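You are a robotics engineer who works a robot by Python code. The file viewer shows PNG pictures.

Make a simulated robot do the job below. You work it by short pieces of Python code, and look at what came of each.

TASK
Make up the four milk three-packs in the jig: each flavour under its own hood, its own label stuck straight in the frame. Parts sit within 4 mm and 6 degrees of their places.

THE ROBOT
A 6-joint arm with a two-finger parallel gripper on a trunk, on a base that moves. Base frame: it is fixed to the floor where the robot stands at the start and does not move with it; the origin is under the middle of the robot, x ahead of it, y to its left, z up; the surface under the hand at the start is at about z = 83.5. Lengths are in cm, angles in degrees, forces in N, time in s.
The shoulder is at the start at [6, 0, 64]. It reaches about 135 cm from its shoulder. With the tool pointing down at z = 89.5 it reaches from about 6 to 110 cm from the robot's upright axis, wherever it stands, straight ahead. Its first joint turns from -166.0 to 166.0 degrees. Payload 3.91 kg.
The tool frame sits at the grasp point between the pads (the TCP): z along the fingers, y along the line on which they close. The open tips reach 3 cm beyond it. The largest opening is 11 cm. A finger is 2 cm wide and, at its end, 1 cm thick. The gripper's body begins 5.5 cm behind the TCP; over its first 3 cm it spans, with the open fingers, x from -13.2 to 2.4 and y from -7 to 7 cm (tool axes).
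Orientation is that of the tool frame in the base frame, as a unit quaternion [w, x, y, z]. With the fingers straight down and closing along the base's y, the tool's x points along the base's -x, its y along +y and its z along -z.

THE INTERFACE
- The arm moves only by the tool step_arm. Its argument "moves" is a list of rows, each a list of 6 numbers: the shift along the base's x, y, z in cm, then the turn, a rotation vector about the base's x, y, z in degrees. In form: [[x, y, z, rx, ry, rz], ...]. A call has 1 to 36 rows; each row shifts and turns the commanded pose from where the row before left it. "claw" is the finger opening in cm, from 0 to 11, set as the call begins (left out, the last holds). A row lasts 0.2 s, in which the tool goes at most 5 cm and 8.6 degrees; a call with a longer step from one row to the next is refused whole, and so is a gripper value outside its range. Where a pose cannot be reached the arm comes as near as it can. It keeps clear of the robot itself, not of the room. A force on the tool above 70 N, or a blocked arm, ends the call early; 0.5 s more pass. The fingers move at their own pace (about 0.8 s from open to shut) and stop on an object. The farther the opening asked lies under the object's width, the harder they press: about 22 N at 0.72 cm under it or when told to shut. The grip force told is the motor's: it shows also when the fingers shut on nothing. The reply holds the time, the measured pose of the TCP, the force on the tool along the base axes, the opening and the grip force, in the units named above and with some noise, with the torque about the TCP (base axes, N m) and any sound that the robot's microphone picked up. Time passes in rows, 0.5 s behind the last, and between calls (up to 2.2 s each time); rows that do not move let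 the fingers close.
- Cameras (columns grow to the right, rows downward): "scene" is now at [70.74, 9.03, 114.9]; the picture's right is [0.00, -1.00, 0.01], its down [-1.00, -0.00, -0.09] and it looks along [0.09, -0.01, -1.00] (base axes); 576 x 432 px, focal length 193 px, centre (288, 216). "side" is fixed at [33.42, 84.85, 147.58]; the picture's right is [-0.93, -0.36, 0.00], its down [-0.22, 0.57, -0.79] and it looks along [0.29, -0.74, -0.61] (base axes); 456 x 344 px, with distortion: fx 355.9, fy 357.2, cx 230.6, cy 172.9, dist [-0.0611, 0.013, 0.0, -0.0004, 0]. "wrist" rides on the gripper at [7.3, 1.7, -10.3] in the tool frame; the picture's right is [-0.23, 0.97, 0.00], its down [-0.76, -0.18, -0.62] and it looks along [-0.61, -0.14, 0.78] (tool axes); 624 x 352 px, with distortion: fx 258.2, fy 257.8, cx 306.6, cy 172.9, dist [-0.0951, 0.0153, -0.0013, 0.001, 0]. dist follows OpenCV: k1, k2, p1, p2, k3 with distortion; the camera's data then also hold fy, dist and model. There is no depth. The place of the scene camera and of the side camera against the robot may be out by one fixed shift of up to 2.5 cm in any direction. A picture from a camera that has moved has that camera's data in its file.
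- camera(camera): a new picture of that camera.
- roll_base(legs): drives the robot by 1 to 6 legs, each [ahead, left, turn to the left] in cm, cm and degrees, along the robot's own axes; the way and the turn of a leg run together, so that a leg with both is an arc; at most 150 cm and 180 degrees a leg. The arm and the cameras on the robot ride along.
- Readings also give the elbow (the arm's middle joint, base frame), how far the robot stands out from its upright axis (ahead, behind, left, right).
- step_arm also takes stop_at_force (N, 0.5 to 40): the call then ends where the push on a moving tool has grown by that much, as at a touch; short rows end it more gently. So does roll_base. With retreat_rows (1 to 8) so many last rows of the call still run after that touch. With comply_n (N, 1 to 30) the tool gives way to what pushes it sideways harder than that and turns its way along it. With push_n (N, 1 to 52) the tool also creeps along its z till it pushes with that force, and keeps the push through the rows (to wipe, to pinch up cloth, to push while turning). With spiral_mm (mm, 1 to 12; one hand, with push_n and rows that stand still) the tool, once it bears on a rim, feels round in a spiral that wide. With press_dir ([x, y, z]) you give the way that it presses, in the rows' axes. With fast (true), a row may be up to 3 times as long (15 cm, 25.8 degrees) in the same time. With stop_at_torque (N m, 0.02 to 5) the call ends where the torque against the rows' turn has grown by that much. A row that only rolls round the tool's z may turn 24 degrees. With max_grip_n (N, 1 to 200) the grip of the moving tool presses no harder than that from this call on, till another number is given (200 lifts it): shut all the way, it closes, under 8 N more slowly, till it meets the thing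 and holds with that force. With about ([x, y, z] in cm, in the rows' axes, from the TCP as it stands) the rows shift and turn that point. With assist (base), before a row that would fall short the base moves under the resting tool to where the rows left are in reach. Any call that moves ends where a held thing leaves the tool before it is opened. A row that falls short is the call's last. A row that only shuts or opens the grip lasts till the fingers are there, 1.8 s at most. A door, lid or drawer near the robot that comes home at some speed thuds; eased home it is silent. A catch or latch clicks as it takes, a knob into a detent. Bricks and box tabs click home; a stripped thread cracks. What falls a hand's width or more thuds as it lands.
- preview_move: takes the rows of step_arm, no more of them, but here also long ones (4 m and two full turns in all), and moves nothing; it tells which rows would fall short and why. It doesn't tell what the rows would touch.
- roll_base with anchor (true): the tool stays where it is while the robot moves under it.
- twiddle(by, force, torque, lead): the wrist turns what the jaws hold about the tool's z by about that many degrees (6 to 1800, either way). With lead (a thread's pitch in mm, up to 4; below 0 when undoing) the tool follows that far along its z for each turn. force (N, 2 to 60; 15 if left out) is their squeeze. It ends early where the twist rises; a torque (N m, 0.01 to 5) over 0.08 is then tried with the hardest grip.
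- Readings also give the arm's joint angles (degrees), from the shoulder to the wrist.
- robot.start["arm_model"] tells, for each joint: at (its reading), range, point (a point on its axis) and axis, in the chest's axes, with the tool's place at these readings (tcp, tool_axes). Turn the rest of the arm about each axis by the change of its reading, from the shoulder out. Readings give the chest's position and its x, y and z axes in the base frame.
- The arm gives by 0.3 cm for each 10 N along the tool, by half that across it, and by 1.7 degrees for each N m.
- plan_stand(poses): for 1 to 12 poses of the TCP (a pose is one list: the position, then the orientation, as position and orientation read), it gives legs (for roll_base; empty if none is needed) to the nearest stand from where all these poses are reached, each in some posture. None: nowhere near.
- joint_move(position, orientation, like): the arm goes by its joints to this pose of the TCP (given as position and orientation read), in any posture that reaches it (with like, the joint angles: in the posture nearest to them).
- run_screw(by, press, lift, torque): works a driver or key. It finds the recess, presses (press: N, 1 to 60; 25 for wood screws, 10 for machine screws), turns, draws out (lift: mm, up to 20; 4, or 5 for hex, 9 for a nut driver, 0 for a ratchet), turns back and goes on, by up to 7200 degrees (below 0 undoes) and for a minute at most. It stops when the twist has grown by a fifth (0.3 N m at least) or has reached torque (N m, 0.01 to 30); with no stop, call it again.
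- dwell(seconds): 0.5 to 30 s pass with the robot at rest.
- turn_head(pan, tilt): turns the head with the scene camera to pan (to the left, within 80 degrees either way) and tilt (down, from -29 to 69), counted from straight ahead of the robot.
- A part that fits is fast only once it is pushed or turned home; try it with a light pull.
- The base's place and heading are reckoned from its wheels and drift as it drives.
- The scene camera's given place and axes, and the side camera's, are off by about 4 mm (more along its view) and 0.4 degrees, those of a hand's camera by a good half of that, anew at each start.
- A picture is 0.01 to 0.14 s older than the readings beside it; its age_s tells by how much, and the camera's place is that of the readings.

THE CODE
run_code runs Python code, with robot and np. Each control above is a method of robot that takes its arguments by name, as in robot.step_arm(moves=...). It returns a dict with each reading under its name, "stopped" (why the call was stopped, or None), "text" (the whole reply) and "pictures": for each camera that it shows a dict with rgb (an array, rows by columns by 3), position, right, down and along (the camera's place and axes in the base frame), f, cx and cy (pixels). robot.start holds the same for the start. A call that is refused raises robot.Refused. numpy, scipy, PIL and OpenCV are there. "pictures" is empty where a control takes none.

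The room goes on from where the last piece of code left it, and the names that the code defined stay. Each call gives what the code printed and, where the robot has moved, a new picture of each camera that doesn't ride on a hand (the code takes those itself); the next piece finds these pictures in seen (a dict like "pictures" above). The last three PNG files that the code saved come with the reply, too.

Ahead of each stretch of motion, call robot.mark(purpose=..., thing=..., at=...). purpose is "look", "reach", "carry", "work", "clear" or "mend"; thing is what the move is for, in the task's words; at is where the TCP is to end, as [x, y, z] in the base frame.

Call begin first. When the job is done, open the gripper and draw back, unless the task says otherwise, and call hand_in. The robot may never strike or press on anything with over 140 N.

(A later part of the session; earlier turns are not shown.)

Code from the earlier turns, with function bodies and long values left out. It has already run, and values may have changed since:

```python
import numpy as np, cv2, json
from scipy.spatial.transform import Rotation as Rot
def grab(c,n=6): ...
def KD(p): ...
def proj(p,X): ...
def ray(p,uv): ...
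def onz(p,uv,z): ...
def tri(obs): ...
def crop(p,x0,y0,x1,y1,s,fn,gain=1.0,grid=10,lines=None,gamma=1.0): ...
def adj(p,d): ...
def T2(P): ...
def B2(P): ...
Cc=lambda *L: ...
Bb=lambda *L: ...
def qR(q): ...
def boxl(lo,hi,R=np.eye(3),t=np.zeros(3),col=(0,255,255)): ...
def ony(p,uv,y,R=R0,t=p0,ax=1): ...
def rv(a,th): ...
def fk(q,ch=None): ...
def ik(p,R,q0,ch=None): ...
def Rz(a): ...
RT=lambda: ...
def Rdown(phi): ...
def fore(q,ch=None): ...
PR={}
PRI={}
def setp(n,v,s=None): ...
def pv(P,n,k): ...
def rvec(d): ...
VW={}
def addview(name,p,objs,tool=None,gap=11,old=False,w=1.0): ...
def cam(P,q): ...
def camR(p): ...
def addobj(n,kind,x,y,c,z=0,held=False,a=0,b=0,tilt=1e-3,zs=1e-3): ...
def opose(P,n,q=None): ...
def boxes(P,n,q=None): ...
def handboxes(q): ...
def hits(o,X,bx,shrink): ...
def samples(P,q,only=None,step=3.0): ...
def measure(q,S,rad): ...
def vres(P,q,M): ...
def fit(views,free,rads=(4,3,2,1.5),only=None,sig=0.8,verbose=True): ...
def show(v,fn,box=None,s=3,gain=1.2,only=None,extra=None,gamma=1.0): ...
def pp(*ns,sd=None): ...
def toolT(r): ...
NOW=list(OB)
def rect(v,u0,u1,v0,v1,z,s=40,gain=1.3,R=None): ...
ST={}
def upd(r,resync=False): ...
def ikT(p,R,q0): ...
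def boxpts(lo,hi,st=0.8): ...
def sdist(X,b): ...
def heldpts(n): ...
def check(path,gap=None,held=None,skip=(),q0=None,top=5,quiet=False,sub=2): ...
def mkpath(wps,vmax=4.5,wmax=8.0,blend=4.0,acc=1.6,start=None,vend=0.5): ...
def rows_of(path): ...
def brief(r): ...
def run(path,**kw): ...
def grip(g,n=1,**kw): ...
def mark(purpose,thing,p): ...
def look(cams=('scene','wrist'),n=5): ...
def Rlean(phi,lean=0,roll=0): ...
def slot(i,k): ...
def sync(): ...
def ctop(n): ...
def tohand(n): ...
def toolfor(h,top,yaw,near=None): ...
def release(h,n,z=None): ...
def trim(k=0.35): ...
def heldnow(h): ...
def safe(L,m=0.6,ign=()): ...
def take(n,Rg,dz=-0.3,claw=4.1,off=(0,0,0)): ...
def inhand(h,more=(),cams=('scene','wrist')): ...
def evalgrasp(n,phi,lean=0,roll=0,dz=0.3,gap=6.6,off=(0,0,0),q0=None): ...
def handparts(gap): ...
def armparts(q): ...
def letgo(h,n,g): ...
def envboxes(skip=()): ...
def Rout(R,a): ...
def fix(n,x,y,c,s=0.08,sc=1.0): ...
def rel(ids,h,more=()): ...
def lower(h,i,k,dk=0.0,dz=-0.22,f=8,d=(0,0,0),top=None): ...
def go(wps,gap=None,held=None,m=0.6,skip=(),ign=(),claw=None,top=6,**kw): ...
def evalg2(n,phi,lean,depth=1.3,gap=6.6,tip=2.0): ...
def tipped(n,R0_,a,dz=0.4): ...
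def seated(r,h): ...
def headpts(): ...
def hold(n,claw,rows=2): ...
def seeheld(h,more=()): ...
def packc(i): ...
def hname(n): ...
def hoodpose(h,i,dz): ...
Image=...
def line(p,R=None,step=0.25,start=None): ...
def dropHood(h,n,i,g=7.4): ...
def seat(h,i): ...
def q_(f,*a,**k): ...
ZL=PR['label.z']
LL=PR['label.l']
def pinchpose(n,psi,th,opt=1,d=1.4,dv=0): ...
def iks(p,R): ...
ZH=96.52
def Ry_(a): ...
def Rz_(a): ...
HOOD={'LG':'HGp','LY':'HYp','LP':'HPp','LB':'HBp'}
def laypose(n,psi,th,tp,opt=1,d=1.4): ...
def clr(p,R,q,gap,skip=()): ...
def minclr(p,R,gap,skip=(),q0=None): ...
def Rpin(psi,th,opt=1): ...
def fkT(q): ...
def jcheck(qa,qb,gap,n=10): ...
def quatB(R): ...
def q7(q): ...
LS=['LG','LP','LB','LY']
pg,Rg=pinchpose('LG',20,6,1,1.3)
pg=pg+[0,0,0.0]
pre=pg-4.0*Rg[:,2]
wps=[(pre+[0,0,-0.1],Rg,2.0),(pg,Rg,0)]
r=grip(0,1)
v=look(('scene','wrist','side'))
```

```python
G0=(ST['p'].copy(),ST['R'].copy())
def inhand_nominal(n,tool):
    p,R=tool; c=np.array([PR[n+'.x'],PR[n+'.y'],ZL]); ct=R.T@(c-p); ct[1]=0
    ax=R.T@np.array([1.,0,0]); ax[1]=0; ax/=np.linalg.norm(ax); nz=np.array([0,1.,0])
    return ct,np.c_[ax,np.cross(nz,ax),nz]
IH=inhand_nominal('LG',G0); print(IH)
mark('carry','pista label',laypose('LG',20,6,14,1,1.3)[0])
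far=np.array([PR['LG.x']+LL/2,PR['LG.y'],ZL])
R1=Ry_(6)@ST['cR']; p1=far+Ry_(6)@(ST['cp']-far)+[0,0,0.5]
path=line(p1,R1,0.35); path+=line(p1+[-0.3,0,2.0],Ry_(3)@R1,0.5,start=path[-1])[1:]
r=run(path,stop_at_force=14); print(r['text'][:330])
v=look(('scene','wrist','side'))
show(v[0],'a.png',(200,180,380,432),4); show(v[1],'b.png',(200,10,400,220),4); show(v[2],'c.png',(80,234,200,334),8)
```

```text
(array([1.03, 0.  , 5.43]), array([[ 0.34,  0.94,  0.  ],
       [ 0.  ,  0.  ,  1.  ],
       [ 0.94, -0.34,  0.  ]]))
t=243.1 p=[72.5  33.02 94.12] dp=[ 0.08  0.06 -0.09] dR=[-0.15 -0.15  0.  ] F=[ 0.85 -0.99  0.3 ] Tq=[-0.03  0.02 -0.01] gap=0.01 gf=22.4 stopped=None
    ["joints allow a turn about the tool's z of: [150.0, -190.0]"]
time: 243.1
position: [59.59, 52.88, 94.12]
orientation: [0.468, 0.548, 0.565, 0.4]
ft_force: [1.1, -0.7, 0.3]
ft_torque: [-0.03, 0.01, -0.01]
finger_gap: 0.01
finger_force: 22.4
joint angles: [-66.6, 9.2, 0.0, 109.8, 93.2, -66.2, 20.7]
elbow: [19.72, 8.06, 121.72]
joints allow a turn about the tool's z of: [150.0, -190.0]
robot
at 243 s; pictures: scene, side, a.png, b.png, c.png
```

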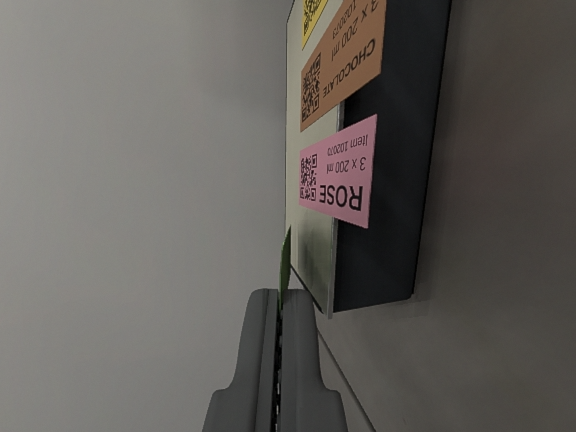

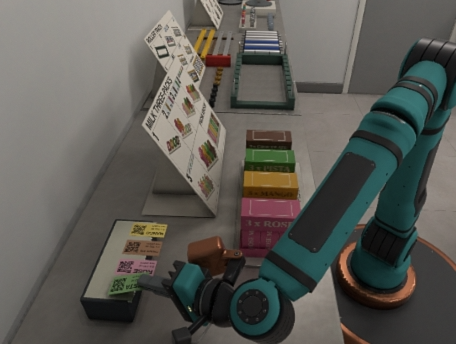

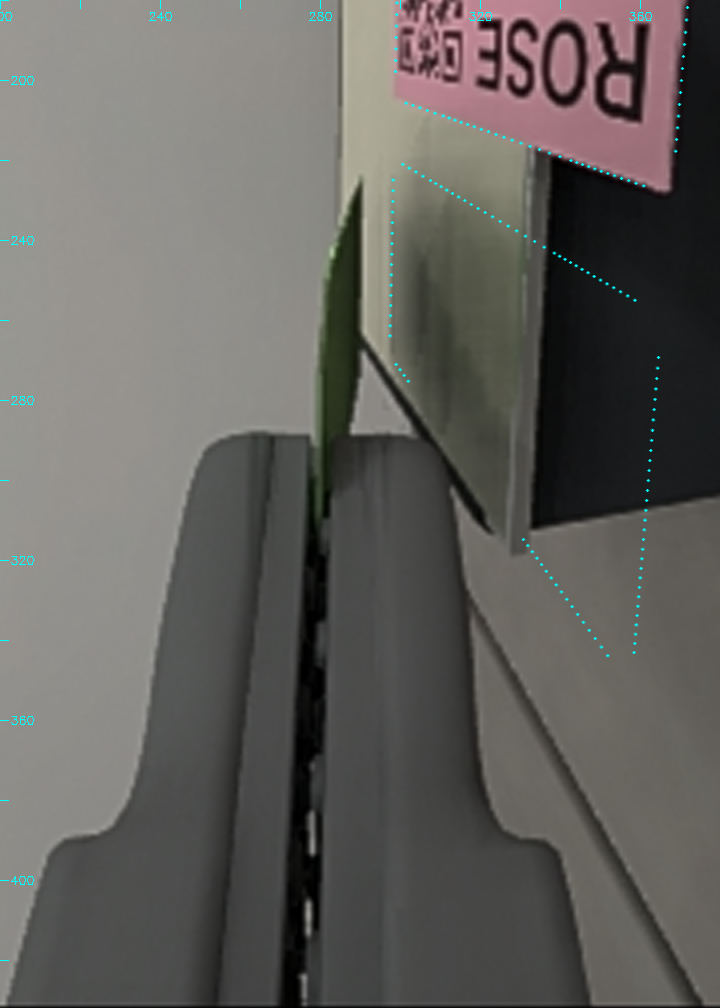

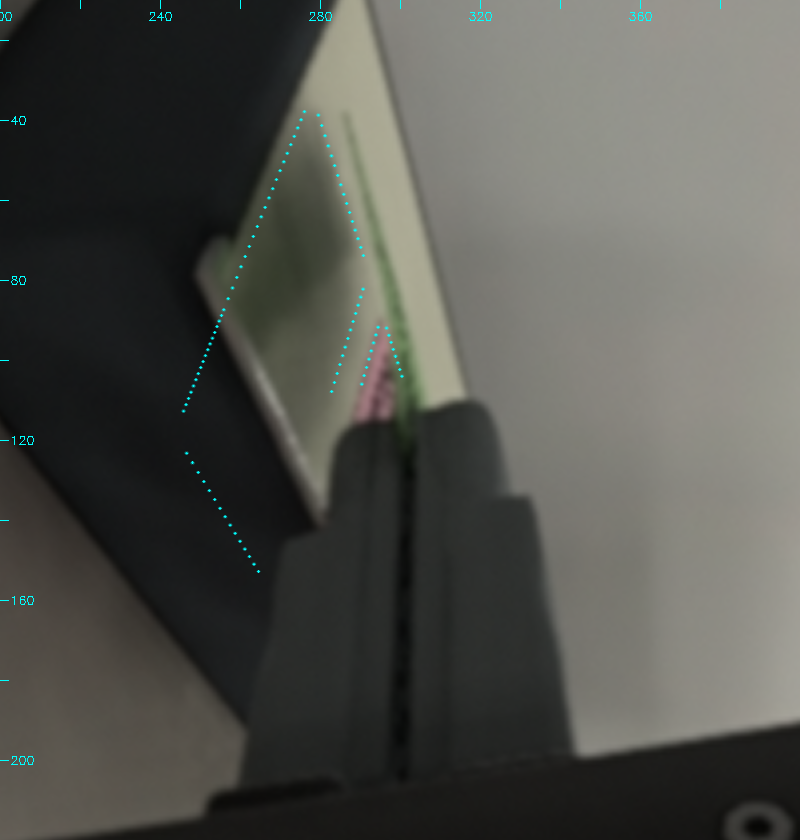

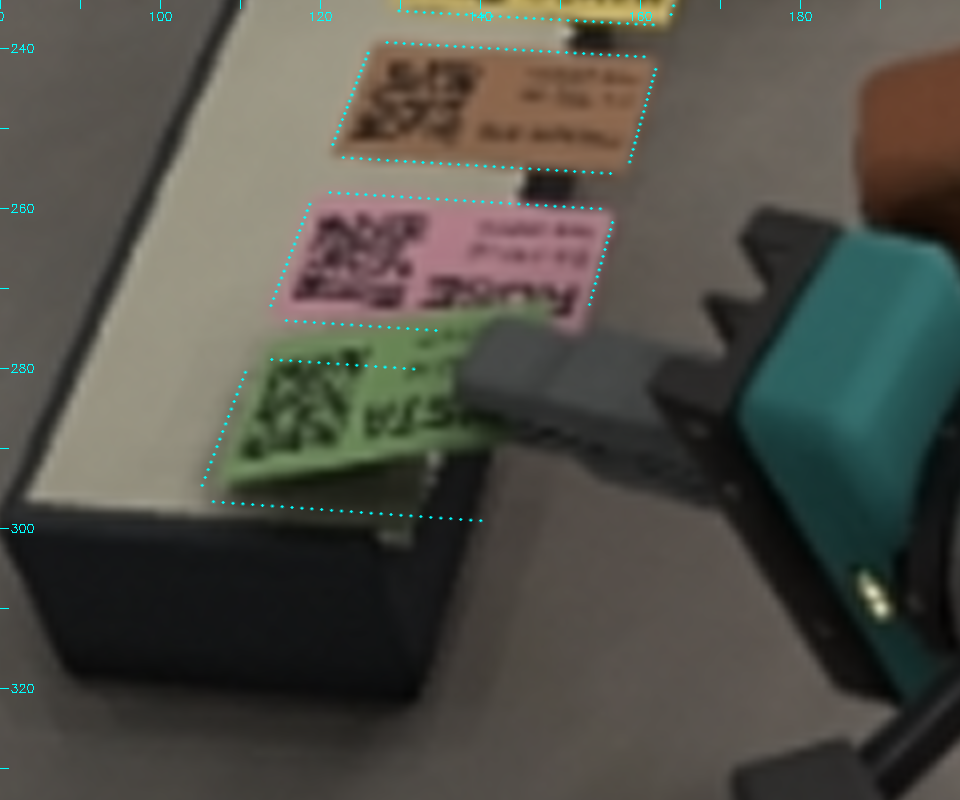

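```python
LW=PR['label.w']
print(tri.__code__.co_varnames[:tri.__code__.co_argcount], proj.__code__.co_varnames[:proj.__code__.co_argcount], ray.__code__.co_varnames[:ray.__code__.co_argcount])
def lab_outline(ih,tool,droop,free=6.45,n=25,power=1.6):
    ct,Rl=ih; p,R=tool
    s=np.linspace(0,LL,n*4); sf=np.clip((s-(LL-free))/free,0,None)
    w=-droop*sf**power; dw=np.gradient(w,s); x=np.r_[0,np.cumsum(np.sqrt(np.clip(1-((dw[1:]+dw[:-1])/2)**2,0,1))*np.diff(s))]-LL/2
    x=x[::4].tolist()+[x[-1]]; w=w[::4].tolist()+[w[-1]]
    Ls=np.c_[x,np.full(len(x),LW/2),w]; Rs=Ls*[1,-1,1]
    t=np.linspace(0,1,12)[1:-1,None]
    P=np.vstack([Ls,Rs,Ls[-1]*t+Rs[-1]*(1-t),Ls[0]*t+Rs[0]*(1-t)])
    W=lambda X:(X@Rl.T+ct)@R.T+p
    return W(P),W(np.array([Ls[-1],Rs[-1],Ls[0],Rs[0]]))
def showpts(vv,box,s,P,fn=None,gain=1.4,col=(255,0,0)):
    w=VW[vv]; c=cam(PR,w); x0,y0,x1,y1=box
    M=np.array([[1/s,0,x0+0.5/s-0.5],[0,1/s,y0+0.5/s-0.5]])
    im=cv2.warpAffine(np.asarray(w['rgb'],np.float32),M,(int((x1-x0)*s),int((y1-y0)*s)),flags=cv2.INTER_CUBIC|cv2.WARP_INVERSE_MAP)
    im=np.clip(im*gain,0,255).astype(np.uint8).copy()
    for x in range(int(np.ceil(x0/10)*10),int(x1),10):
        X=int((x-x0+0.5)*s); cv2.line(im,(X,0),(X,6),(0,255,255),1); 
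        if x%20==0: cv2.putText(im,str(x),(X-12,18),0,0.4,(0,255,255),1)
    for y in range(int(np.ceil(y0/10)*10),int(y1),10):
        Y=int((y-y0+0.5)*s); cv2.line(im,(0,Y),(6,Y),(0,255,255),1)
        if y%20==0: cv2.putText(im,str(y),(8,Y+4),0,0.4,(0,255,255),1)
    if P is not None:
        for Pk,ck in (P if isinstance(P,list) else [(P,col)]):
            uv=np.asarray(proj(c,Pk))[:,:2]
            for a,b in uv:
                if np.isfinite(a) and abs(a)<3000 and abs(b)<3000: cv2.circle(im,(int(round((a-x0+0.5)*s-0.5)),int(round((b-y0+0.5)*s-0.5))),1,ck,-1,cv2.LINE_AA)
    if fn: Image.fromarray(im).save(fn)
    return im
import cv2
tool=VW[v[0]]['tool']
P,C=lab_outline(IH,tool,0.7); print(C)
for vv in v: print(vv,np.round(np.asarray(proj(cam(PR,VW[vv]),C))[:,:2],1).tolist())
showpts(v[0],(250,205,330,325),8,P,'a.png'); showpts(v[1],(260,25,340,145),8,P,'b.png'); showpts(v[2],(95,255,175,315),10,P,'c.png')
```

```text
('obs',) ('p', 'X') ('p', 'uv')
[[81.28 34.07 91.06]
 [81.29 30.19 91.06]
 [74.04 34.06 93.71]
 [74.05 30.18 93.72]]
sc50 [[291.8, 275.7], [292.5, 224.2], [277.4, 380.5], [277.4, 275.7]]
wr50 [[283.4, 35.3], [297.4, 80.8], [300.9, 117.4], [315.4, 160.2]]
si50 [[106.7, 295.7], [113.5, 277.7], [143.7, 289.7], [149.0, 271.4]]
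at 243 s; pictures: a.png, b.png, c.png
```

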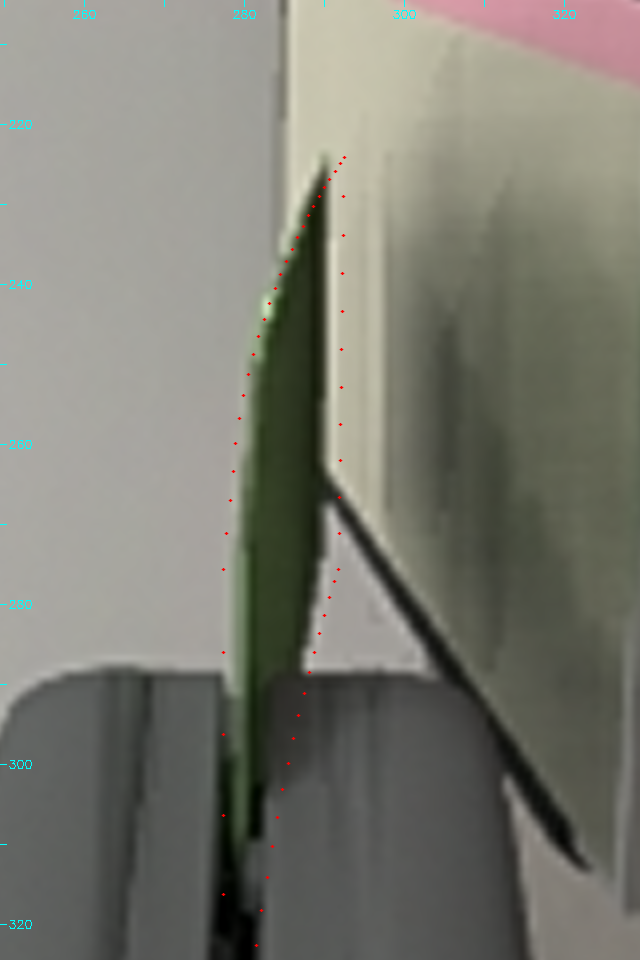

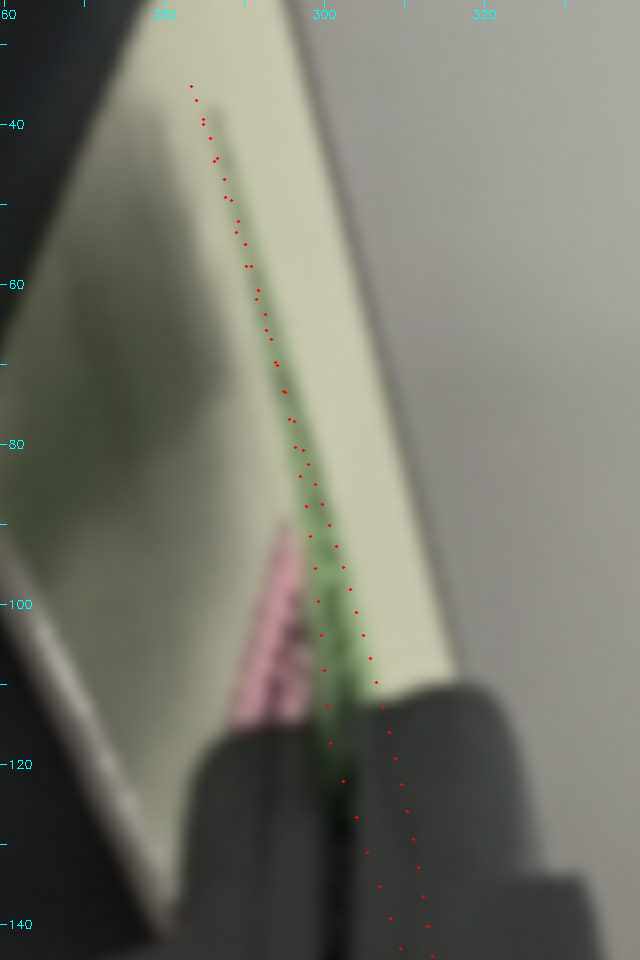

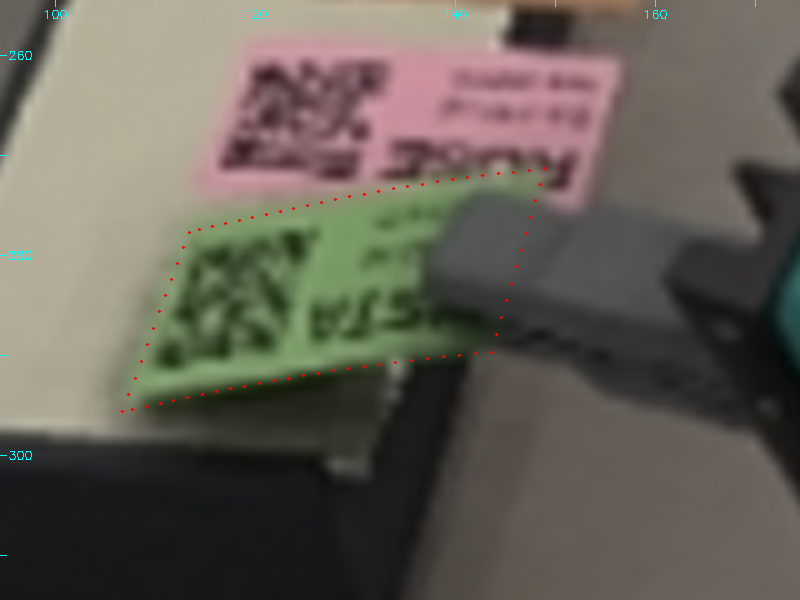

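```python
IH=(IH[0]+[-0.08,-0.04,0.0],IH[1]); DROOP=0.55
def tip0(ih):
    ct,Rl=ih; k=(ct[2]-3.0)/Rl[2,0]; return ct-k*Rl[:,0],LL/2+k
def shape(th,hgt,L):
    s=(np.arange(200)+0.5)/200
    if hgt is None:
        a=np.radians(th)+DROOP/L*1.33*(1-(1-s)**3); return L*np.cos(a).mean(),L*np.sin(a).mean()
    from scipy.optimize import brentq
    A=lambda te: te+(np.radians(th)-te)*(1-s)**2
    if L*np.sin(A(0)).mean()<=hgt: a=A(brentq(lambda te:L*np.sin(A(te)).mean()-hgt,0,1.4))
    else:
        Bf=lambda l:np.radians(th)*np.clip(1-s/l,0,None)**2
        a=Bf(brentq(lambda l:L*np.sin(Bf(l)).mean()-hgt,0.05,1))
    return L*np.cos(a).mean(),hgt
def lay(n,ih,th,hgt=None,gap=0.0,off=(0,0)):
    hd=HOOD[n]; T0,L=tip0(ih); ex,hh=shape(th,hgt,L); Rc=Rz_(PR[hd+'.c'])
    R=Rc@Ry_(th)@ih[1].T
    Tw=np.array([PR[hd+'.x']+off[0],PR[hd+'.y']+off[1],ZH+0.05])+Rc@np.array([LL/2-ex,0,hh+gap])
    return Tw-R@T0,R
NOW.remove('LG')
print(tip0(IH),shape(17,None,6.45),shape(30,2.0,6.45),shape(45,1.7,6.45))
phv,Rhv=lay('LG',IH,17,gap=0.7); print(phv)
Rm=Rpin(20,22)
wps=[(ST['cp']+[-3,0,5],Rm,3.0),(np.array([53,24,104.5]),Rm,8.0),(np.r_[phv[:2]+[0.5,4],104],Rm,3.0),(phv,Rhv,0)]
path=mkpath(wps,vmax=4.0); check(path,0.05,top=6)
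print(robot.preview_move(moves=rows_of(path))['text'])
path2=[(phv,Rhv),lay('LG',IH,17),lay('LG',IH,24,2.2),lay('LG',IH,31,2.0),lay('LG',IH,38,1.85),lay('LG',IH,45,1.7)]
(L,Q,e),s=q_(check,path,0.05); check(path2,0.05,q0=Q[-1],top=4); check(path2,1.2,q0=Q[-1],top=4)
print(robot.preview_move(moves=rows_of(path+path2[1:]))['text'])
```

```text
(array([ 0.06, -0.04,  3.  ]), np.float64(6.451867479037946)) (np.float64(5.982549826137525), np.float64(2.4017958844231044)) (np.float64(6.103100938635612), 2.0) (np.float64(6.04936383317351), 1.7)
[ 46.81  -3.26 100.54]
rows 16 ikerr 0.00 qend [-55. -39. 141. 101. -57.  -2.] limit margin [ 89.  45.   6.  56.  40. 151.] max dq [5. 4. 3. 5. 4. 6.]
    fingers-HGp 2.1@16; fingers-G2p 2.5@16; fingers-G3p 2.5@16; fingers-block 2.7@0; fingers-LP 3.0@0; body-HYp 4.5@15
every row is in reach
rows 5 ikerr 0.00 qend [-47. -34. 131. 134. -62. -37.] limit margin [109.  45.   5.  30.  53. 135.] max dq [ 2.  2.  3.  9.  3. 10.]
    fingers-HGp 0.8@5; fingers-G2p 1.2@5; fingers-G3p 1.5@5; fingers-G1p 4.2@5
rows 5 ikerr 0.00 qend [-47. -34. 131. 134. -62. -37.] limit margin [109.  45.   5.  30.  53. 135.] max dq [ 2.  2.  3.  9.  3. 10.]
    fingers-HGp 0.4@5; fingers-G2p 0.8@5; fingers-G3p 1.3@2; fingers-G1p 4.2@5
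every row is in reach
at 243 s; pictures: scene, side
```

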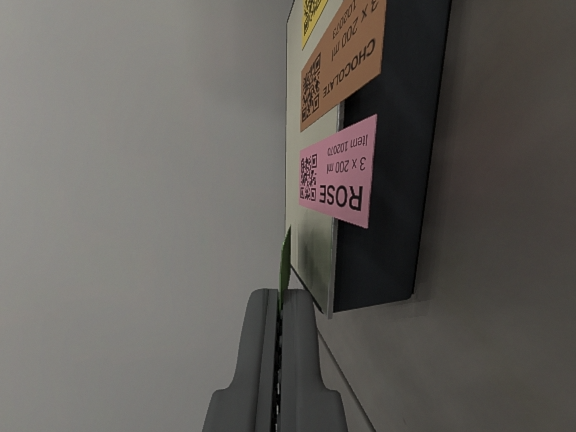

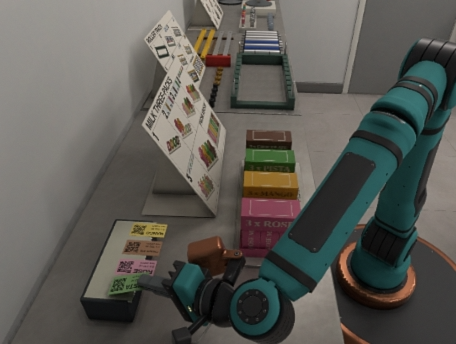

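```python
phv,Rhv=lay('LG',IH,17,gap=1.0)
wps=[(ST['cp']+[-2,0,5],Rm,3.0),(np.array([53,24,104.5]),Rm,8.0),(np.r_[phv[:2]+[0.5,3],104],Rm,3.0),(phv,Rhv,0)]
mark('carry','pista label',lay('LG',IH,45,1.7)[0])
r=go(wps,0.05,vmax=4.0)
v=look(('scene','wrist','side'))
def frame_pts(hd,l=8.55,w=4.32,n=16):
    t=np.linspace(-1,1,n); X=np.vstack([np.c_[t*l/2,0*t+w/2],np.c_[t*l/2,0*t-w/2],np.c_[0*t+l/2,t*w/2],np.c_[0*t-l/2,t*w/2]])
    return np.c_[X,np.zeros(len(X))]@Rz_(PR[hd+'.c']).T+np.ravel(ctop(hd))
def autobox(vv,P,m=15):
    uv=np.asarray(proj(cam(PR,VW[vv]),P))[:,:2]; H,W=VW[vv]['rgb'].shape[:2]
    lo=np.maximum(uv.min(0)-m,0).astype(int); hi=np.minimum(uv.max(0)+m,[W,H]).astype(int); return (lo[0],lo[1],hi[0],hi[1])
def labview(v,n,P,size=900):
    F=frame_pts(HOOD[n])
    for vv,fn in zip(v,('a.png','b.png','c.png')):
        b=autobox(vv,np.vstack([P,F]) if P is not None else F); s=min(12,int(size/max(b[2]-b[0],b[3]-b[1])))
        showpts(vv,b,s,[(F,(0,255,255))]+([(P,(255,0,0))] if P is not None else []),fn)
P,C=lab_outline(IH,VW[v[0]]['tool'],DROOP); print(C, ctop('HGp'))
labview(v,'LG',P)
```

```text
rows 16 ikerr 0.00 qend [-55. -39. 141. 102. -57.  -2.] limit margin [ 89.  45.   6.  56.  41. 151.] max dq [5. 4. 3. 6. 4. 7.]
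    fingers-HGp 2.4@16; fingers-block 2.7@0; fingers-G2p 2.8@16; fingers-G3p 2.8@16; fingers-LP 3.0@0; body-HYp 4.7@16
t=247.7 p=[ 46.78  -3.29 100.85] dp=[-0.03 -0.03  0.01] dR=[0.39 0.17 0.13] F=[0.25 0.13 0.1 ] Tq=[-0.01 -0.02  0.03] gap=0.01 gf=21.9 stopped=None
    ["joints allow a turn about the tool's z of: [170.0, -170.0]"]
[[ 55.45  -2.3   97.56]
 [ 55.46  -6.18  97.53]
 [ 48.26  -2.32 100.36]
 [ 48.26  -6.2  100.33]] [51.63 -4.25 96.52]
at 248 s; pictures: scene, side, a.png, b.png, c.png
```

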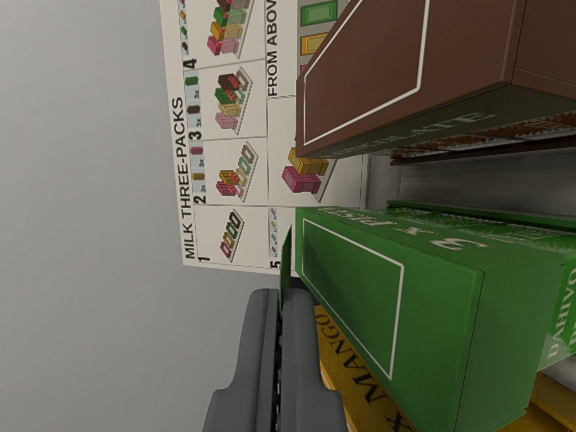

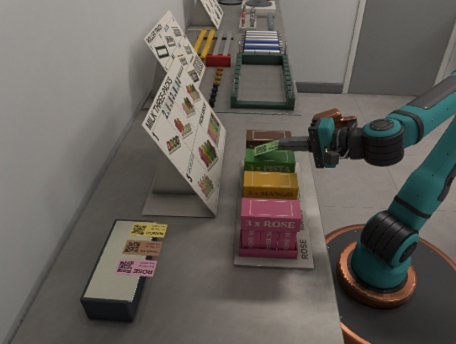

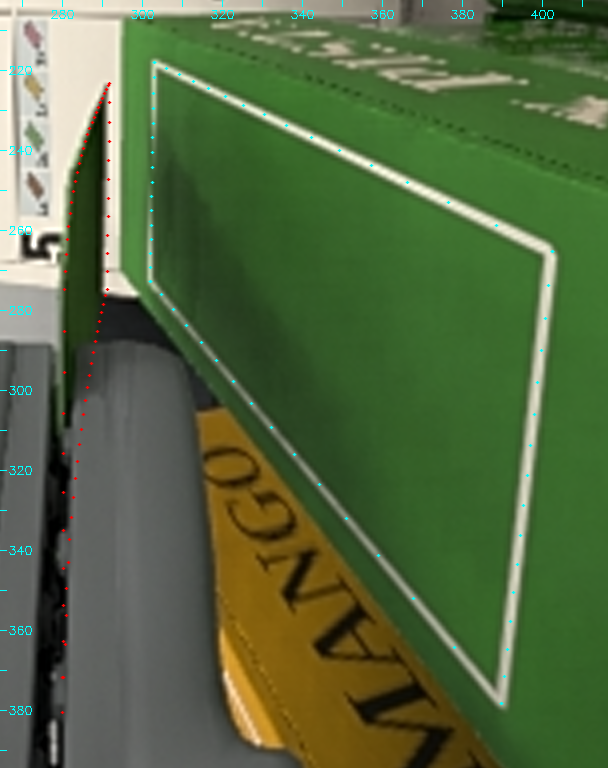

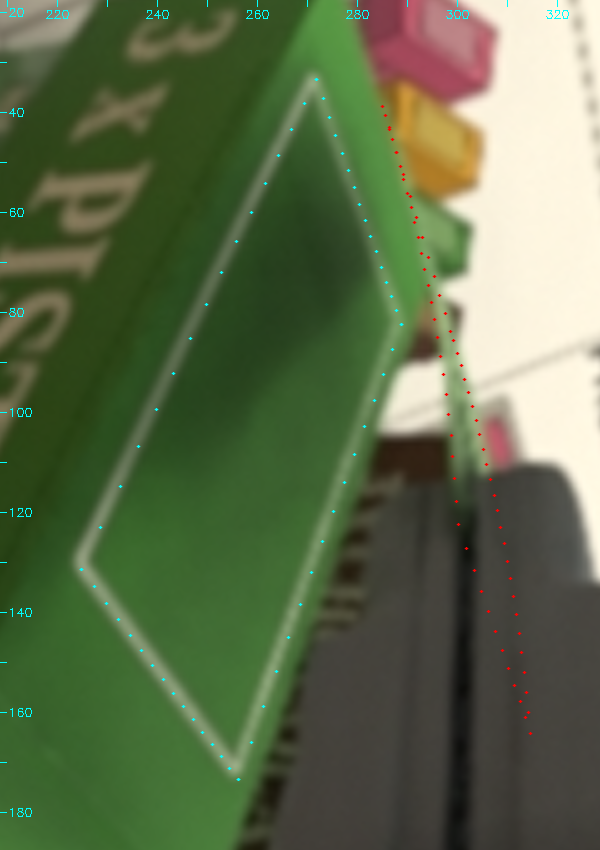

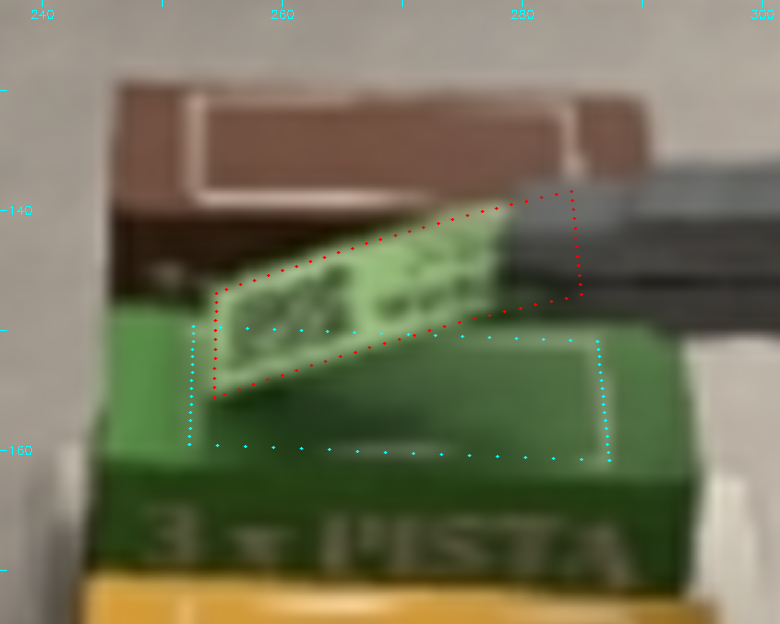

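```python
def relto(p,R,k=1.0):
    # commanded pose that should bring the measured pose to (p,R)
    return p+k*(ST['cp']-ST['p']), Rot.from_rotvec(k*Rot.from_matrix(ST['cR']@ST['R'].T).as_rotvec()).as_matrix()@R
p1,R1=relto(*lay('LG',IH,17,gap=-0.2),0.7)
r=run(line(p1,R1,0.3))
v=look(('scene','wrist','side'))
P,C=lab_outline(IH,VW[v[0]]['tool'],DROOP-0.2); print(C, ctop('HGp'))
labview(v,'LG',P)
```

```text
t=249.1 p=[46.93 -3.31 99.61] dp=[ 0.1  -0.05 -0.03] dR=[ 0.07 -0.16 -0.26] F=[0.29 0.96 0.  ] Tq=[ 0.02 -0.03  0.01] gap=0.01 gf=22.2 stopped=None
    ["joints allow a turn about the tool's z of: [170.0, -170.0]"]
[[55.71 -2.41 96.56]
 [55.68 -6.29 96.57]
 [48.42 -2.35 99.12]
 [48.39 -6.24 99.13]] [51.63 -4.25 96.52]
at 249 s; pictures: scene, side, a.png, b.png, c.png
```

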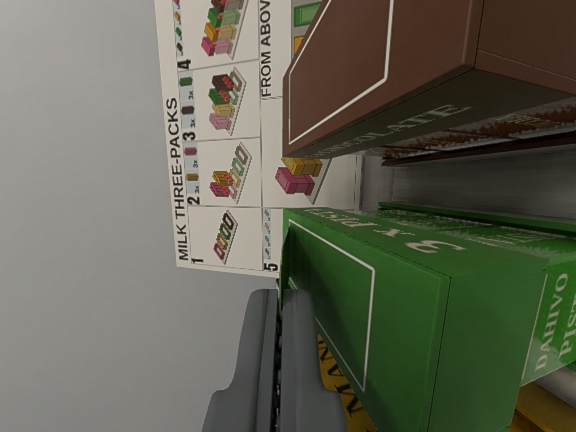

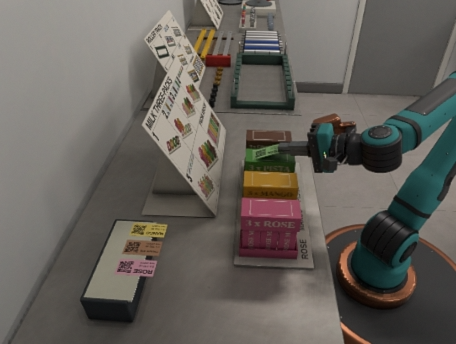

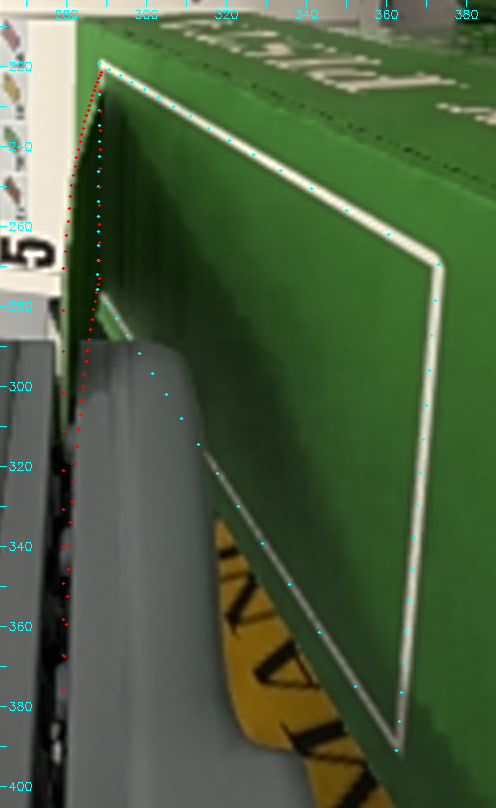

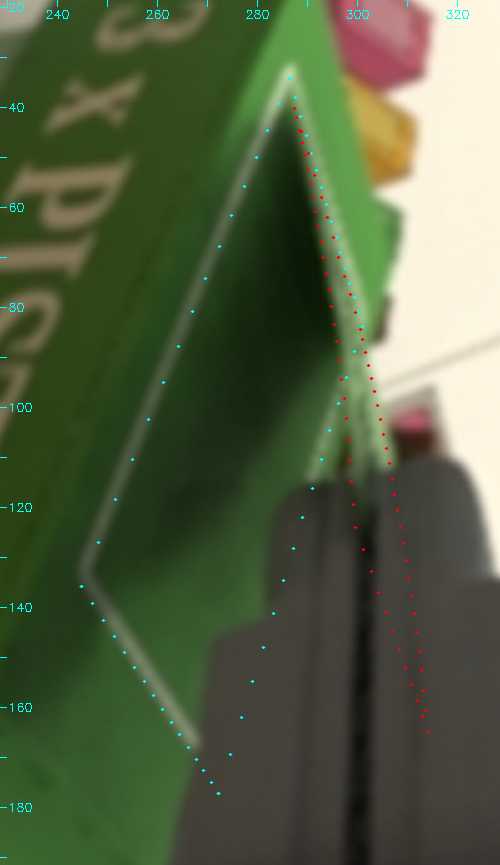

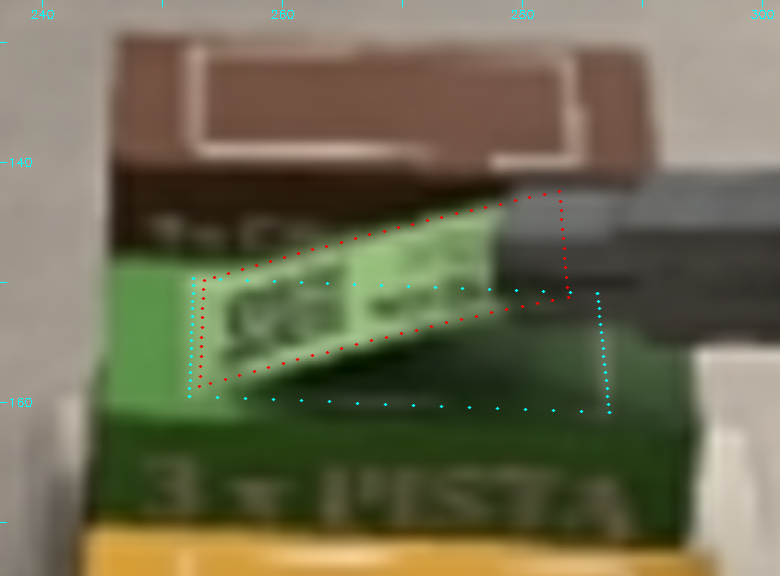

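```python
def relhood(v,hd):
    old=dict(PR); oldI=dict(PRI)
    for k in 'xyz': PRI[hd+'.'+k]=(PR[hd+'.'+k],0.3)
    PRI[hd+'.c']=(PR[hd+'.c'],0.5)
    fit(v[:2],[hd],only=[hd],rads=(4,3,2)); d=np.array([PR[hd+'.'+k]-old[hd+'.'+k] for k in 'xyzc'])
    PR.update(old); PRI.update(oldI); print('hood seen off by',np.round(d,2)); return d
d=relhood(v,'HGp')
off=0.5*d[:2]+[0.05,0]
path=[(ST['cp'],ST['cR'])]
e=0.5*(ST['cp']-ST['p']); cur=ST['p']-lay('LG',IH,17,gap=-0.2,off=off)[0]; print(cur)
steps=[(21,2.15),(25,2.05),(29,1.97),(33,1.9),(37,1.83),(41,1.77),(45,1.7)]
for i,(th,hg) in enumerate(steps):
    p,R=lay('LG',IH,th,hg,off=off); f=max(0,1-(i+1)/4)
    path.append((p+e+f*cur*[1,1,0],R))
r=run(path,stop_at_force=5)
v=look(('scene','wrist','side'))
print('pose error',ST['p']-lay('LG',IH,45,1.7)[0])
def target_pts(n): 
    return frame_pts(HOOD[n],LL,LW)
labview(v,'LG',target_pts('LG'))
d=relhood(v,'HGp')
```

```text
fit {'sc52': (184, 0.36), 'wr52': (166, 0.79)}
hood seen off by [ 0.07  0.03 -0.05  0.07]
[ 0.03 -0.06 -0.03]
t=251.1 p=[ 47.52  -3.23 100.38] dp=[ 0.02 -0.    0.06] dR=[ 0.18 -0.39 -0.34] F=[ 0.09 -1.07  0.5 ] Tq=[0.03 0.05 0.03] gap=0.01 gf=22.5 stopped=None
    ["joints allow a turn about the tool's z of: [200.0, -130.0]"]
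pose error [0.05 0.04 0.08]
fit {'sc53': (276, 0.28), 'wr53': (193, 0.28)}
hood seen off by [0.01 0.04 0.   0.18]
at 251 s; pictures: scene, side, a.png, b.png, c.png
```

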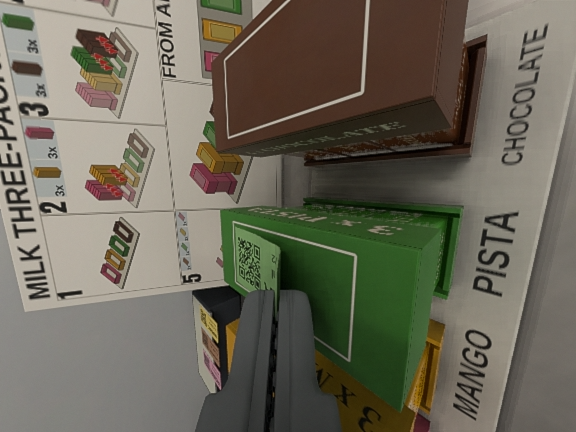

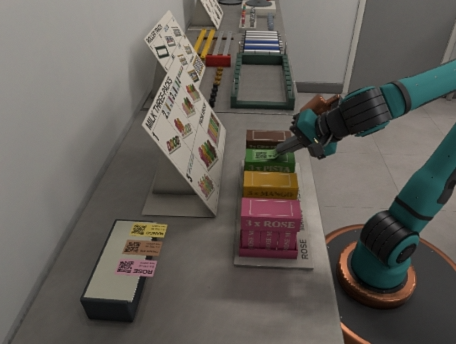

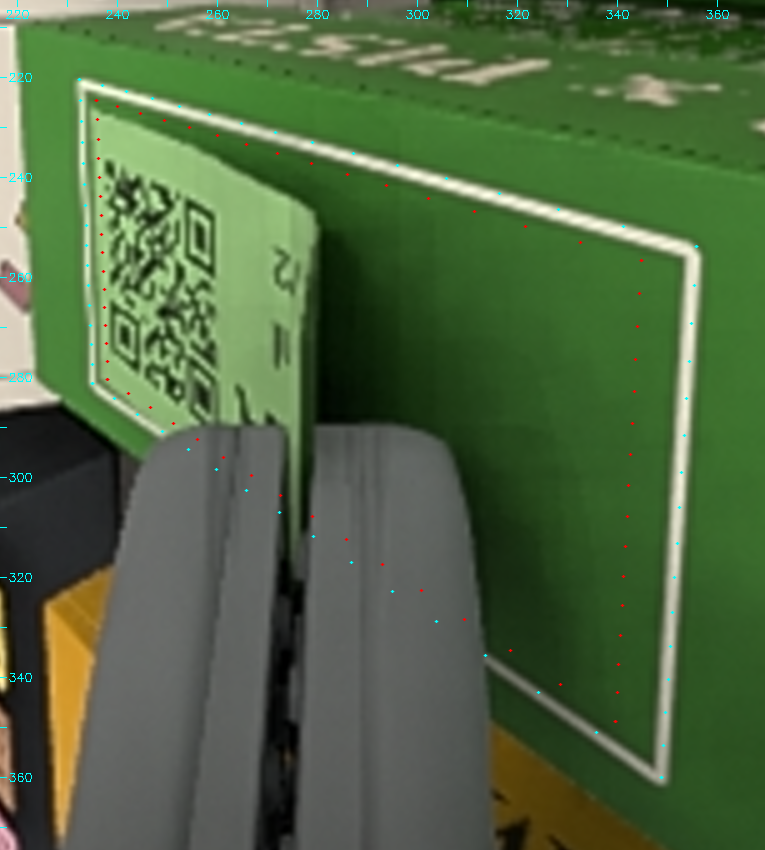

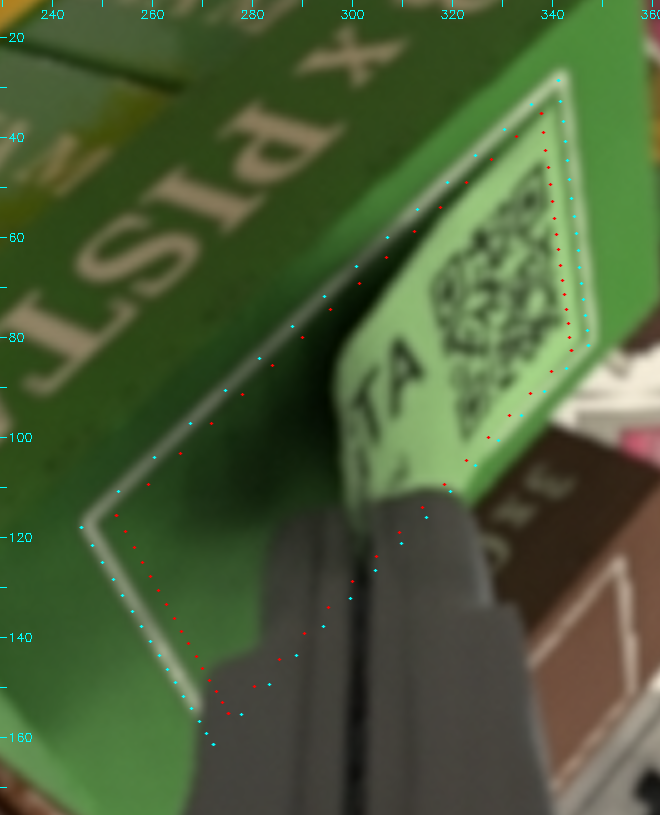

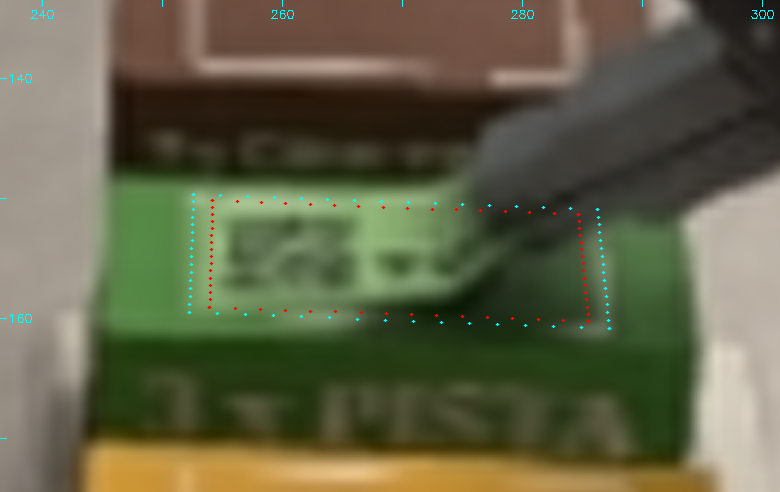

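```python
cs=cam(PR,VW[v[0]]); cw=cam(PR,VW[v[1]])
for z in (96.57,96.65): print(z,onz(cs,(234.2,225.8),z),onz(cs,(236.2,277.5),z),onz(cw,(338.3,34.0),z),onz(cw,(345,82),z))
print('target',51.63+LL/2,-4.25-LW/2,-4.25+LW/2)
mark('clear','pista label',ST['p']+[-2.5,0,1])
r=grip(1.2,1); print(r['text'][:300])
v=look(('scene','wrist','side'))
labview(v,'LG',target_pts('LG'))
```

```text
96.57 [[55.61 -6.1  96.57]] [[55.65 -2.49 96.57]] [[55.51 -2.22 96.57]] [[55.58 -6.18 96.57]]
96.65 [[55.47 -6.14 96.65]] [[55.5  -2.57 96.65]] [[55.42 -2.15 96.65]] [[55.48 -6.07 96.65]]
target 55.494148558317804 -6.191245445758883 -2.3087545542411174
t=251.7 p=[ 47.48  -3.2  100.41] dp=[-0.03  0.02  0.09] dR=[ 0.12 -0.3  -0.38] F=[ 0.19 -0.06  0.8 ] Tq=[ 0.02 -0.01  0.  ] gap=1.2 gf=0.0 stopped=None
    ['mean force: [0.46, -0.32, -0.22]', "joints allow a turn about the tool's z of: [200.0, -130.0]"]
time: 251.7
position: [46.32, 10.9, 100.41]
orientation: [0.355, 0.597, 0.688, 0.208]
ft_force: [0.2, 0.0, 0.8]
mean force: [0.46, -0.32, -0.22]
ft_torque: [0.02, 0.0, 0.0]
finger_gap: 1.2
finger_force: 0.0
joint angles: [-47.6, -34.1, 0.0, 130.7, 133.8, -62.0, -35.9]
elbow: [-6.21, -26.68, 115.89]
at 252 s; pictures: scene, side, a.png, b.png, c.png
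```

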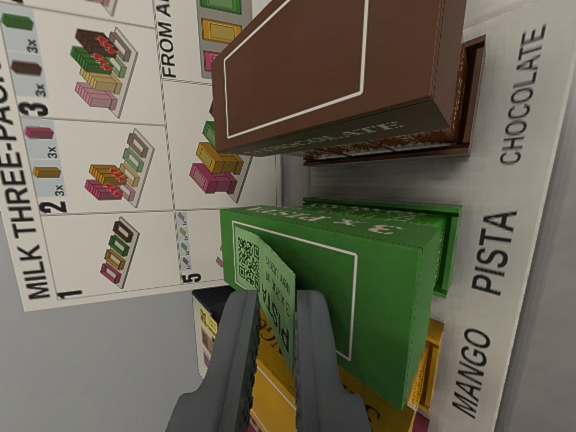

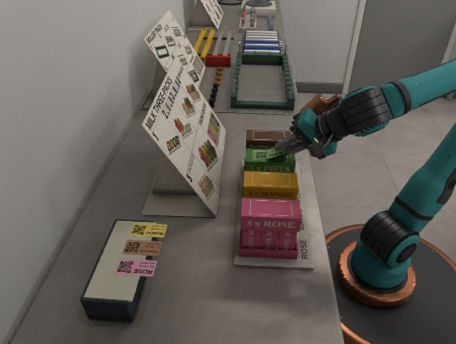

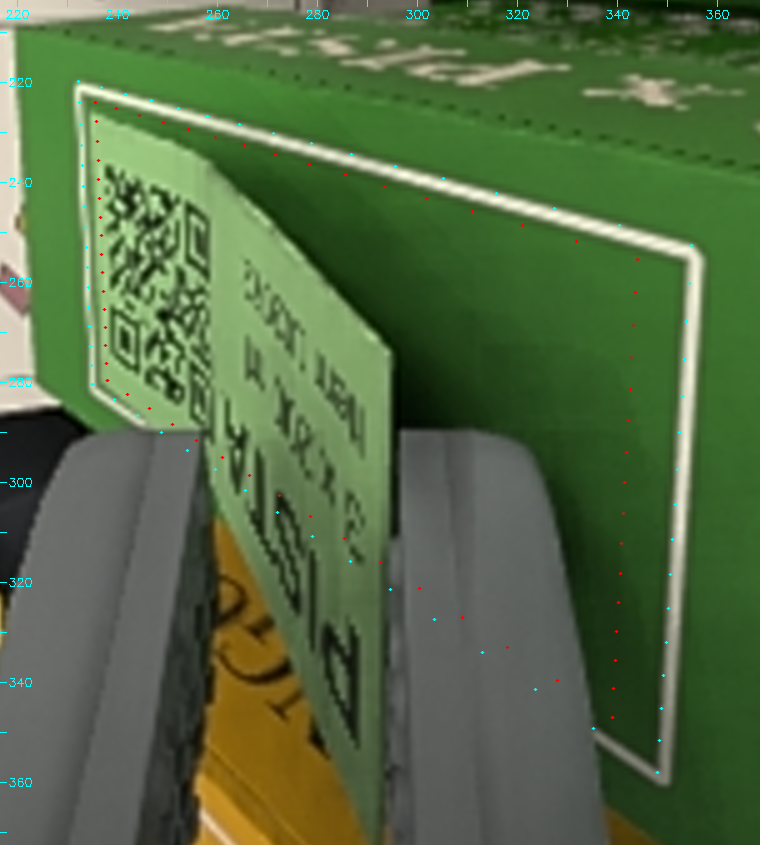

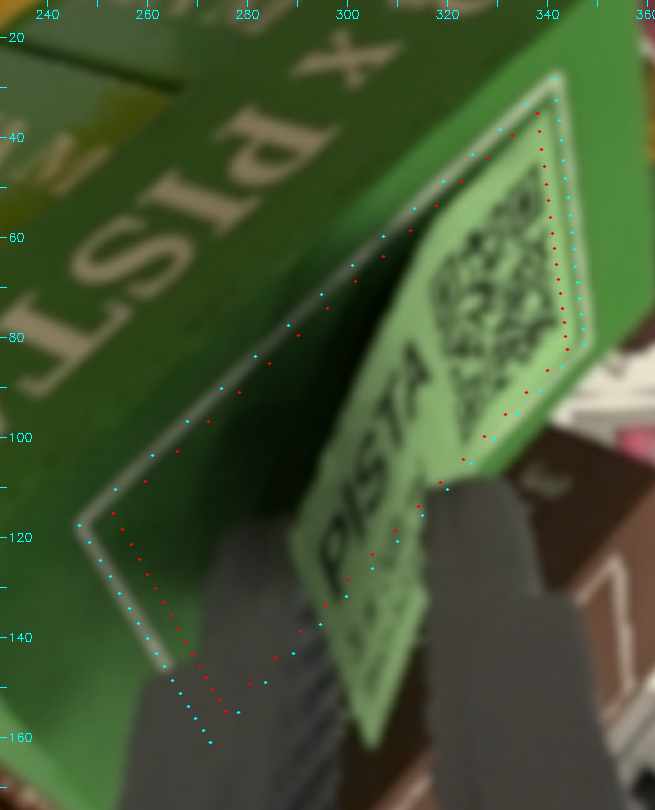

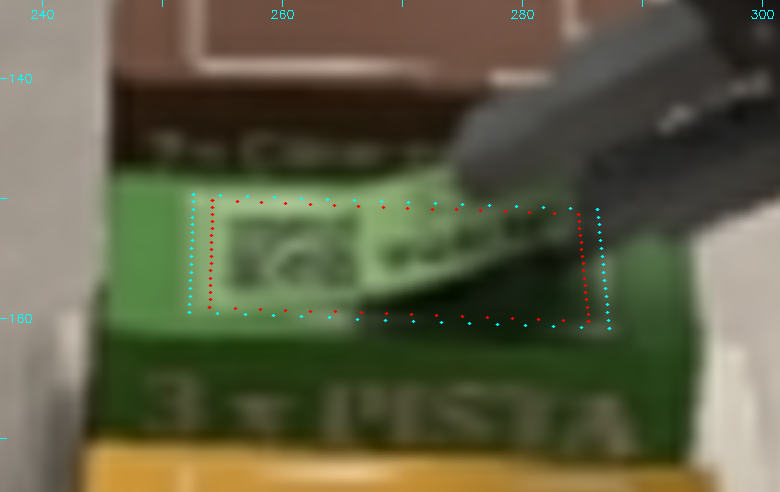

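```python
p0,R0=ST['cp'].copy(),ST['cR'].copy()
wps=[(p0+[-2.3,0,0.25],R0,0.4),(p0+[-2.6,0,1.6],R0,0)]
path=mkpath(wps,vmax=0.9,acc=0.5,vend=0.3); print(len(path)); check(path,1.2,top=3)
r=run(path); trim()
v=look(('scene','wrist','side'))
labview(v,'LG',target_pts('LG'))
```

```text
6
rows 5 ikerr 0.00 qend [-51. -37. 130. 134. -66. -37.] limit margin [113.  47.  16.  30.  49. 135.] max dq [1. 1. 1. 0. 1. 0.]
    fingers-HGp 0.4@0; fingers-G2p 0.8@0; fingers-G3p 1.4@0
t=253.2 p=[ 45.03  -3.18 101.81] dp=[ 0.13  0.04 -0.11] dR=[ 0.12 -0.3  -0.38] F=[-0.38  0.12  0.  ] Tq=[-0.03  0.02 -0.02] gap=1.21 gf=0.0 stopped=None
    ["joints allow a turn about the tool's z of: [200.0, -130.0]"]
at 253 s; pictures: scene, side, a.png, b.png, c.png
```

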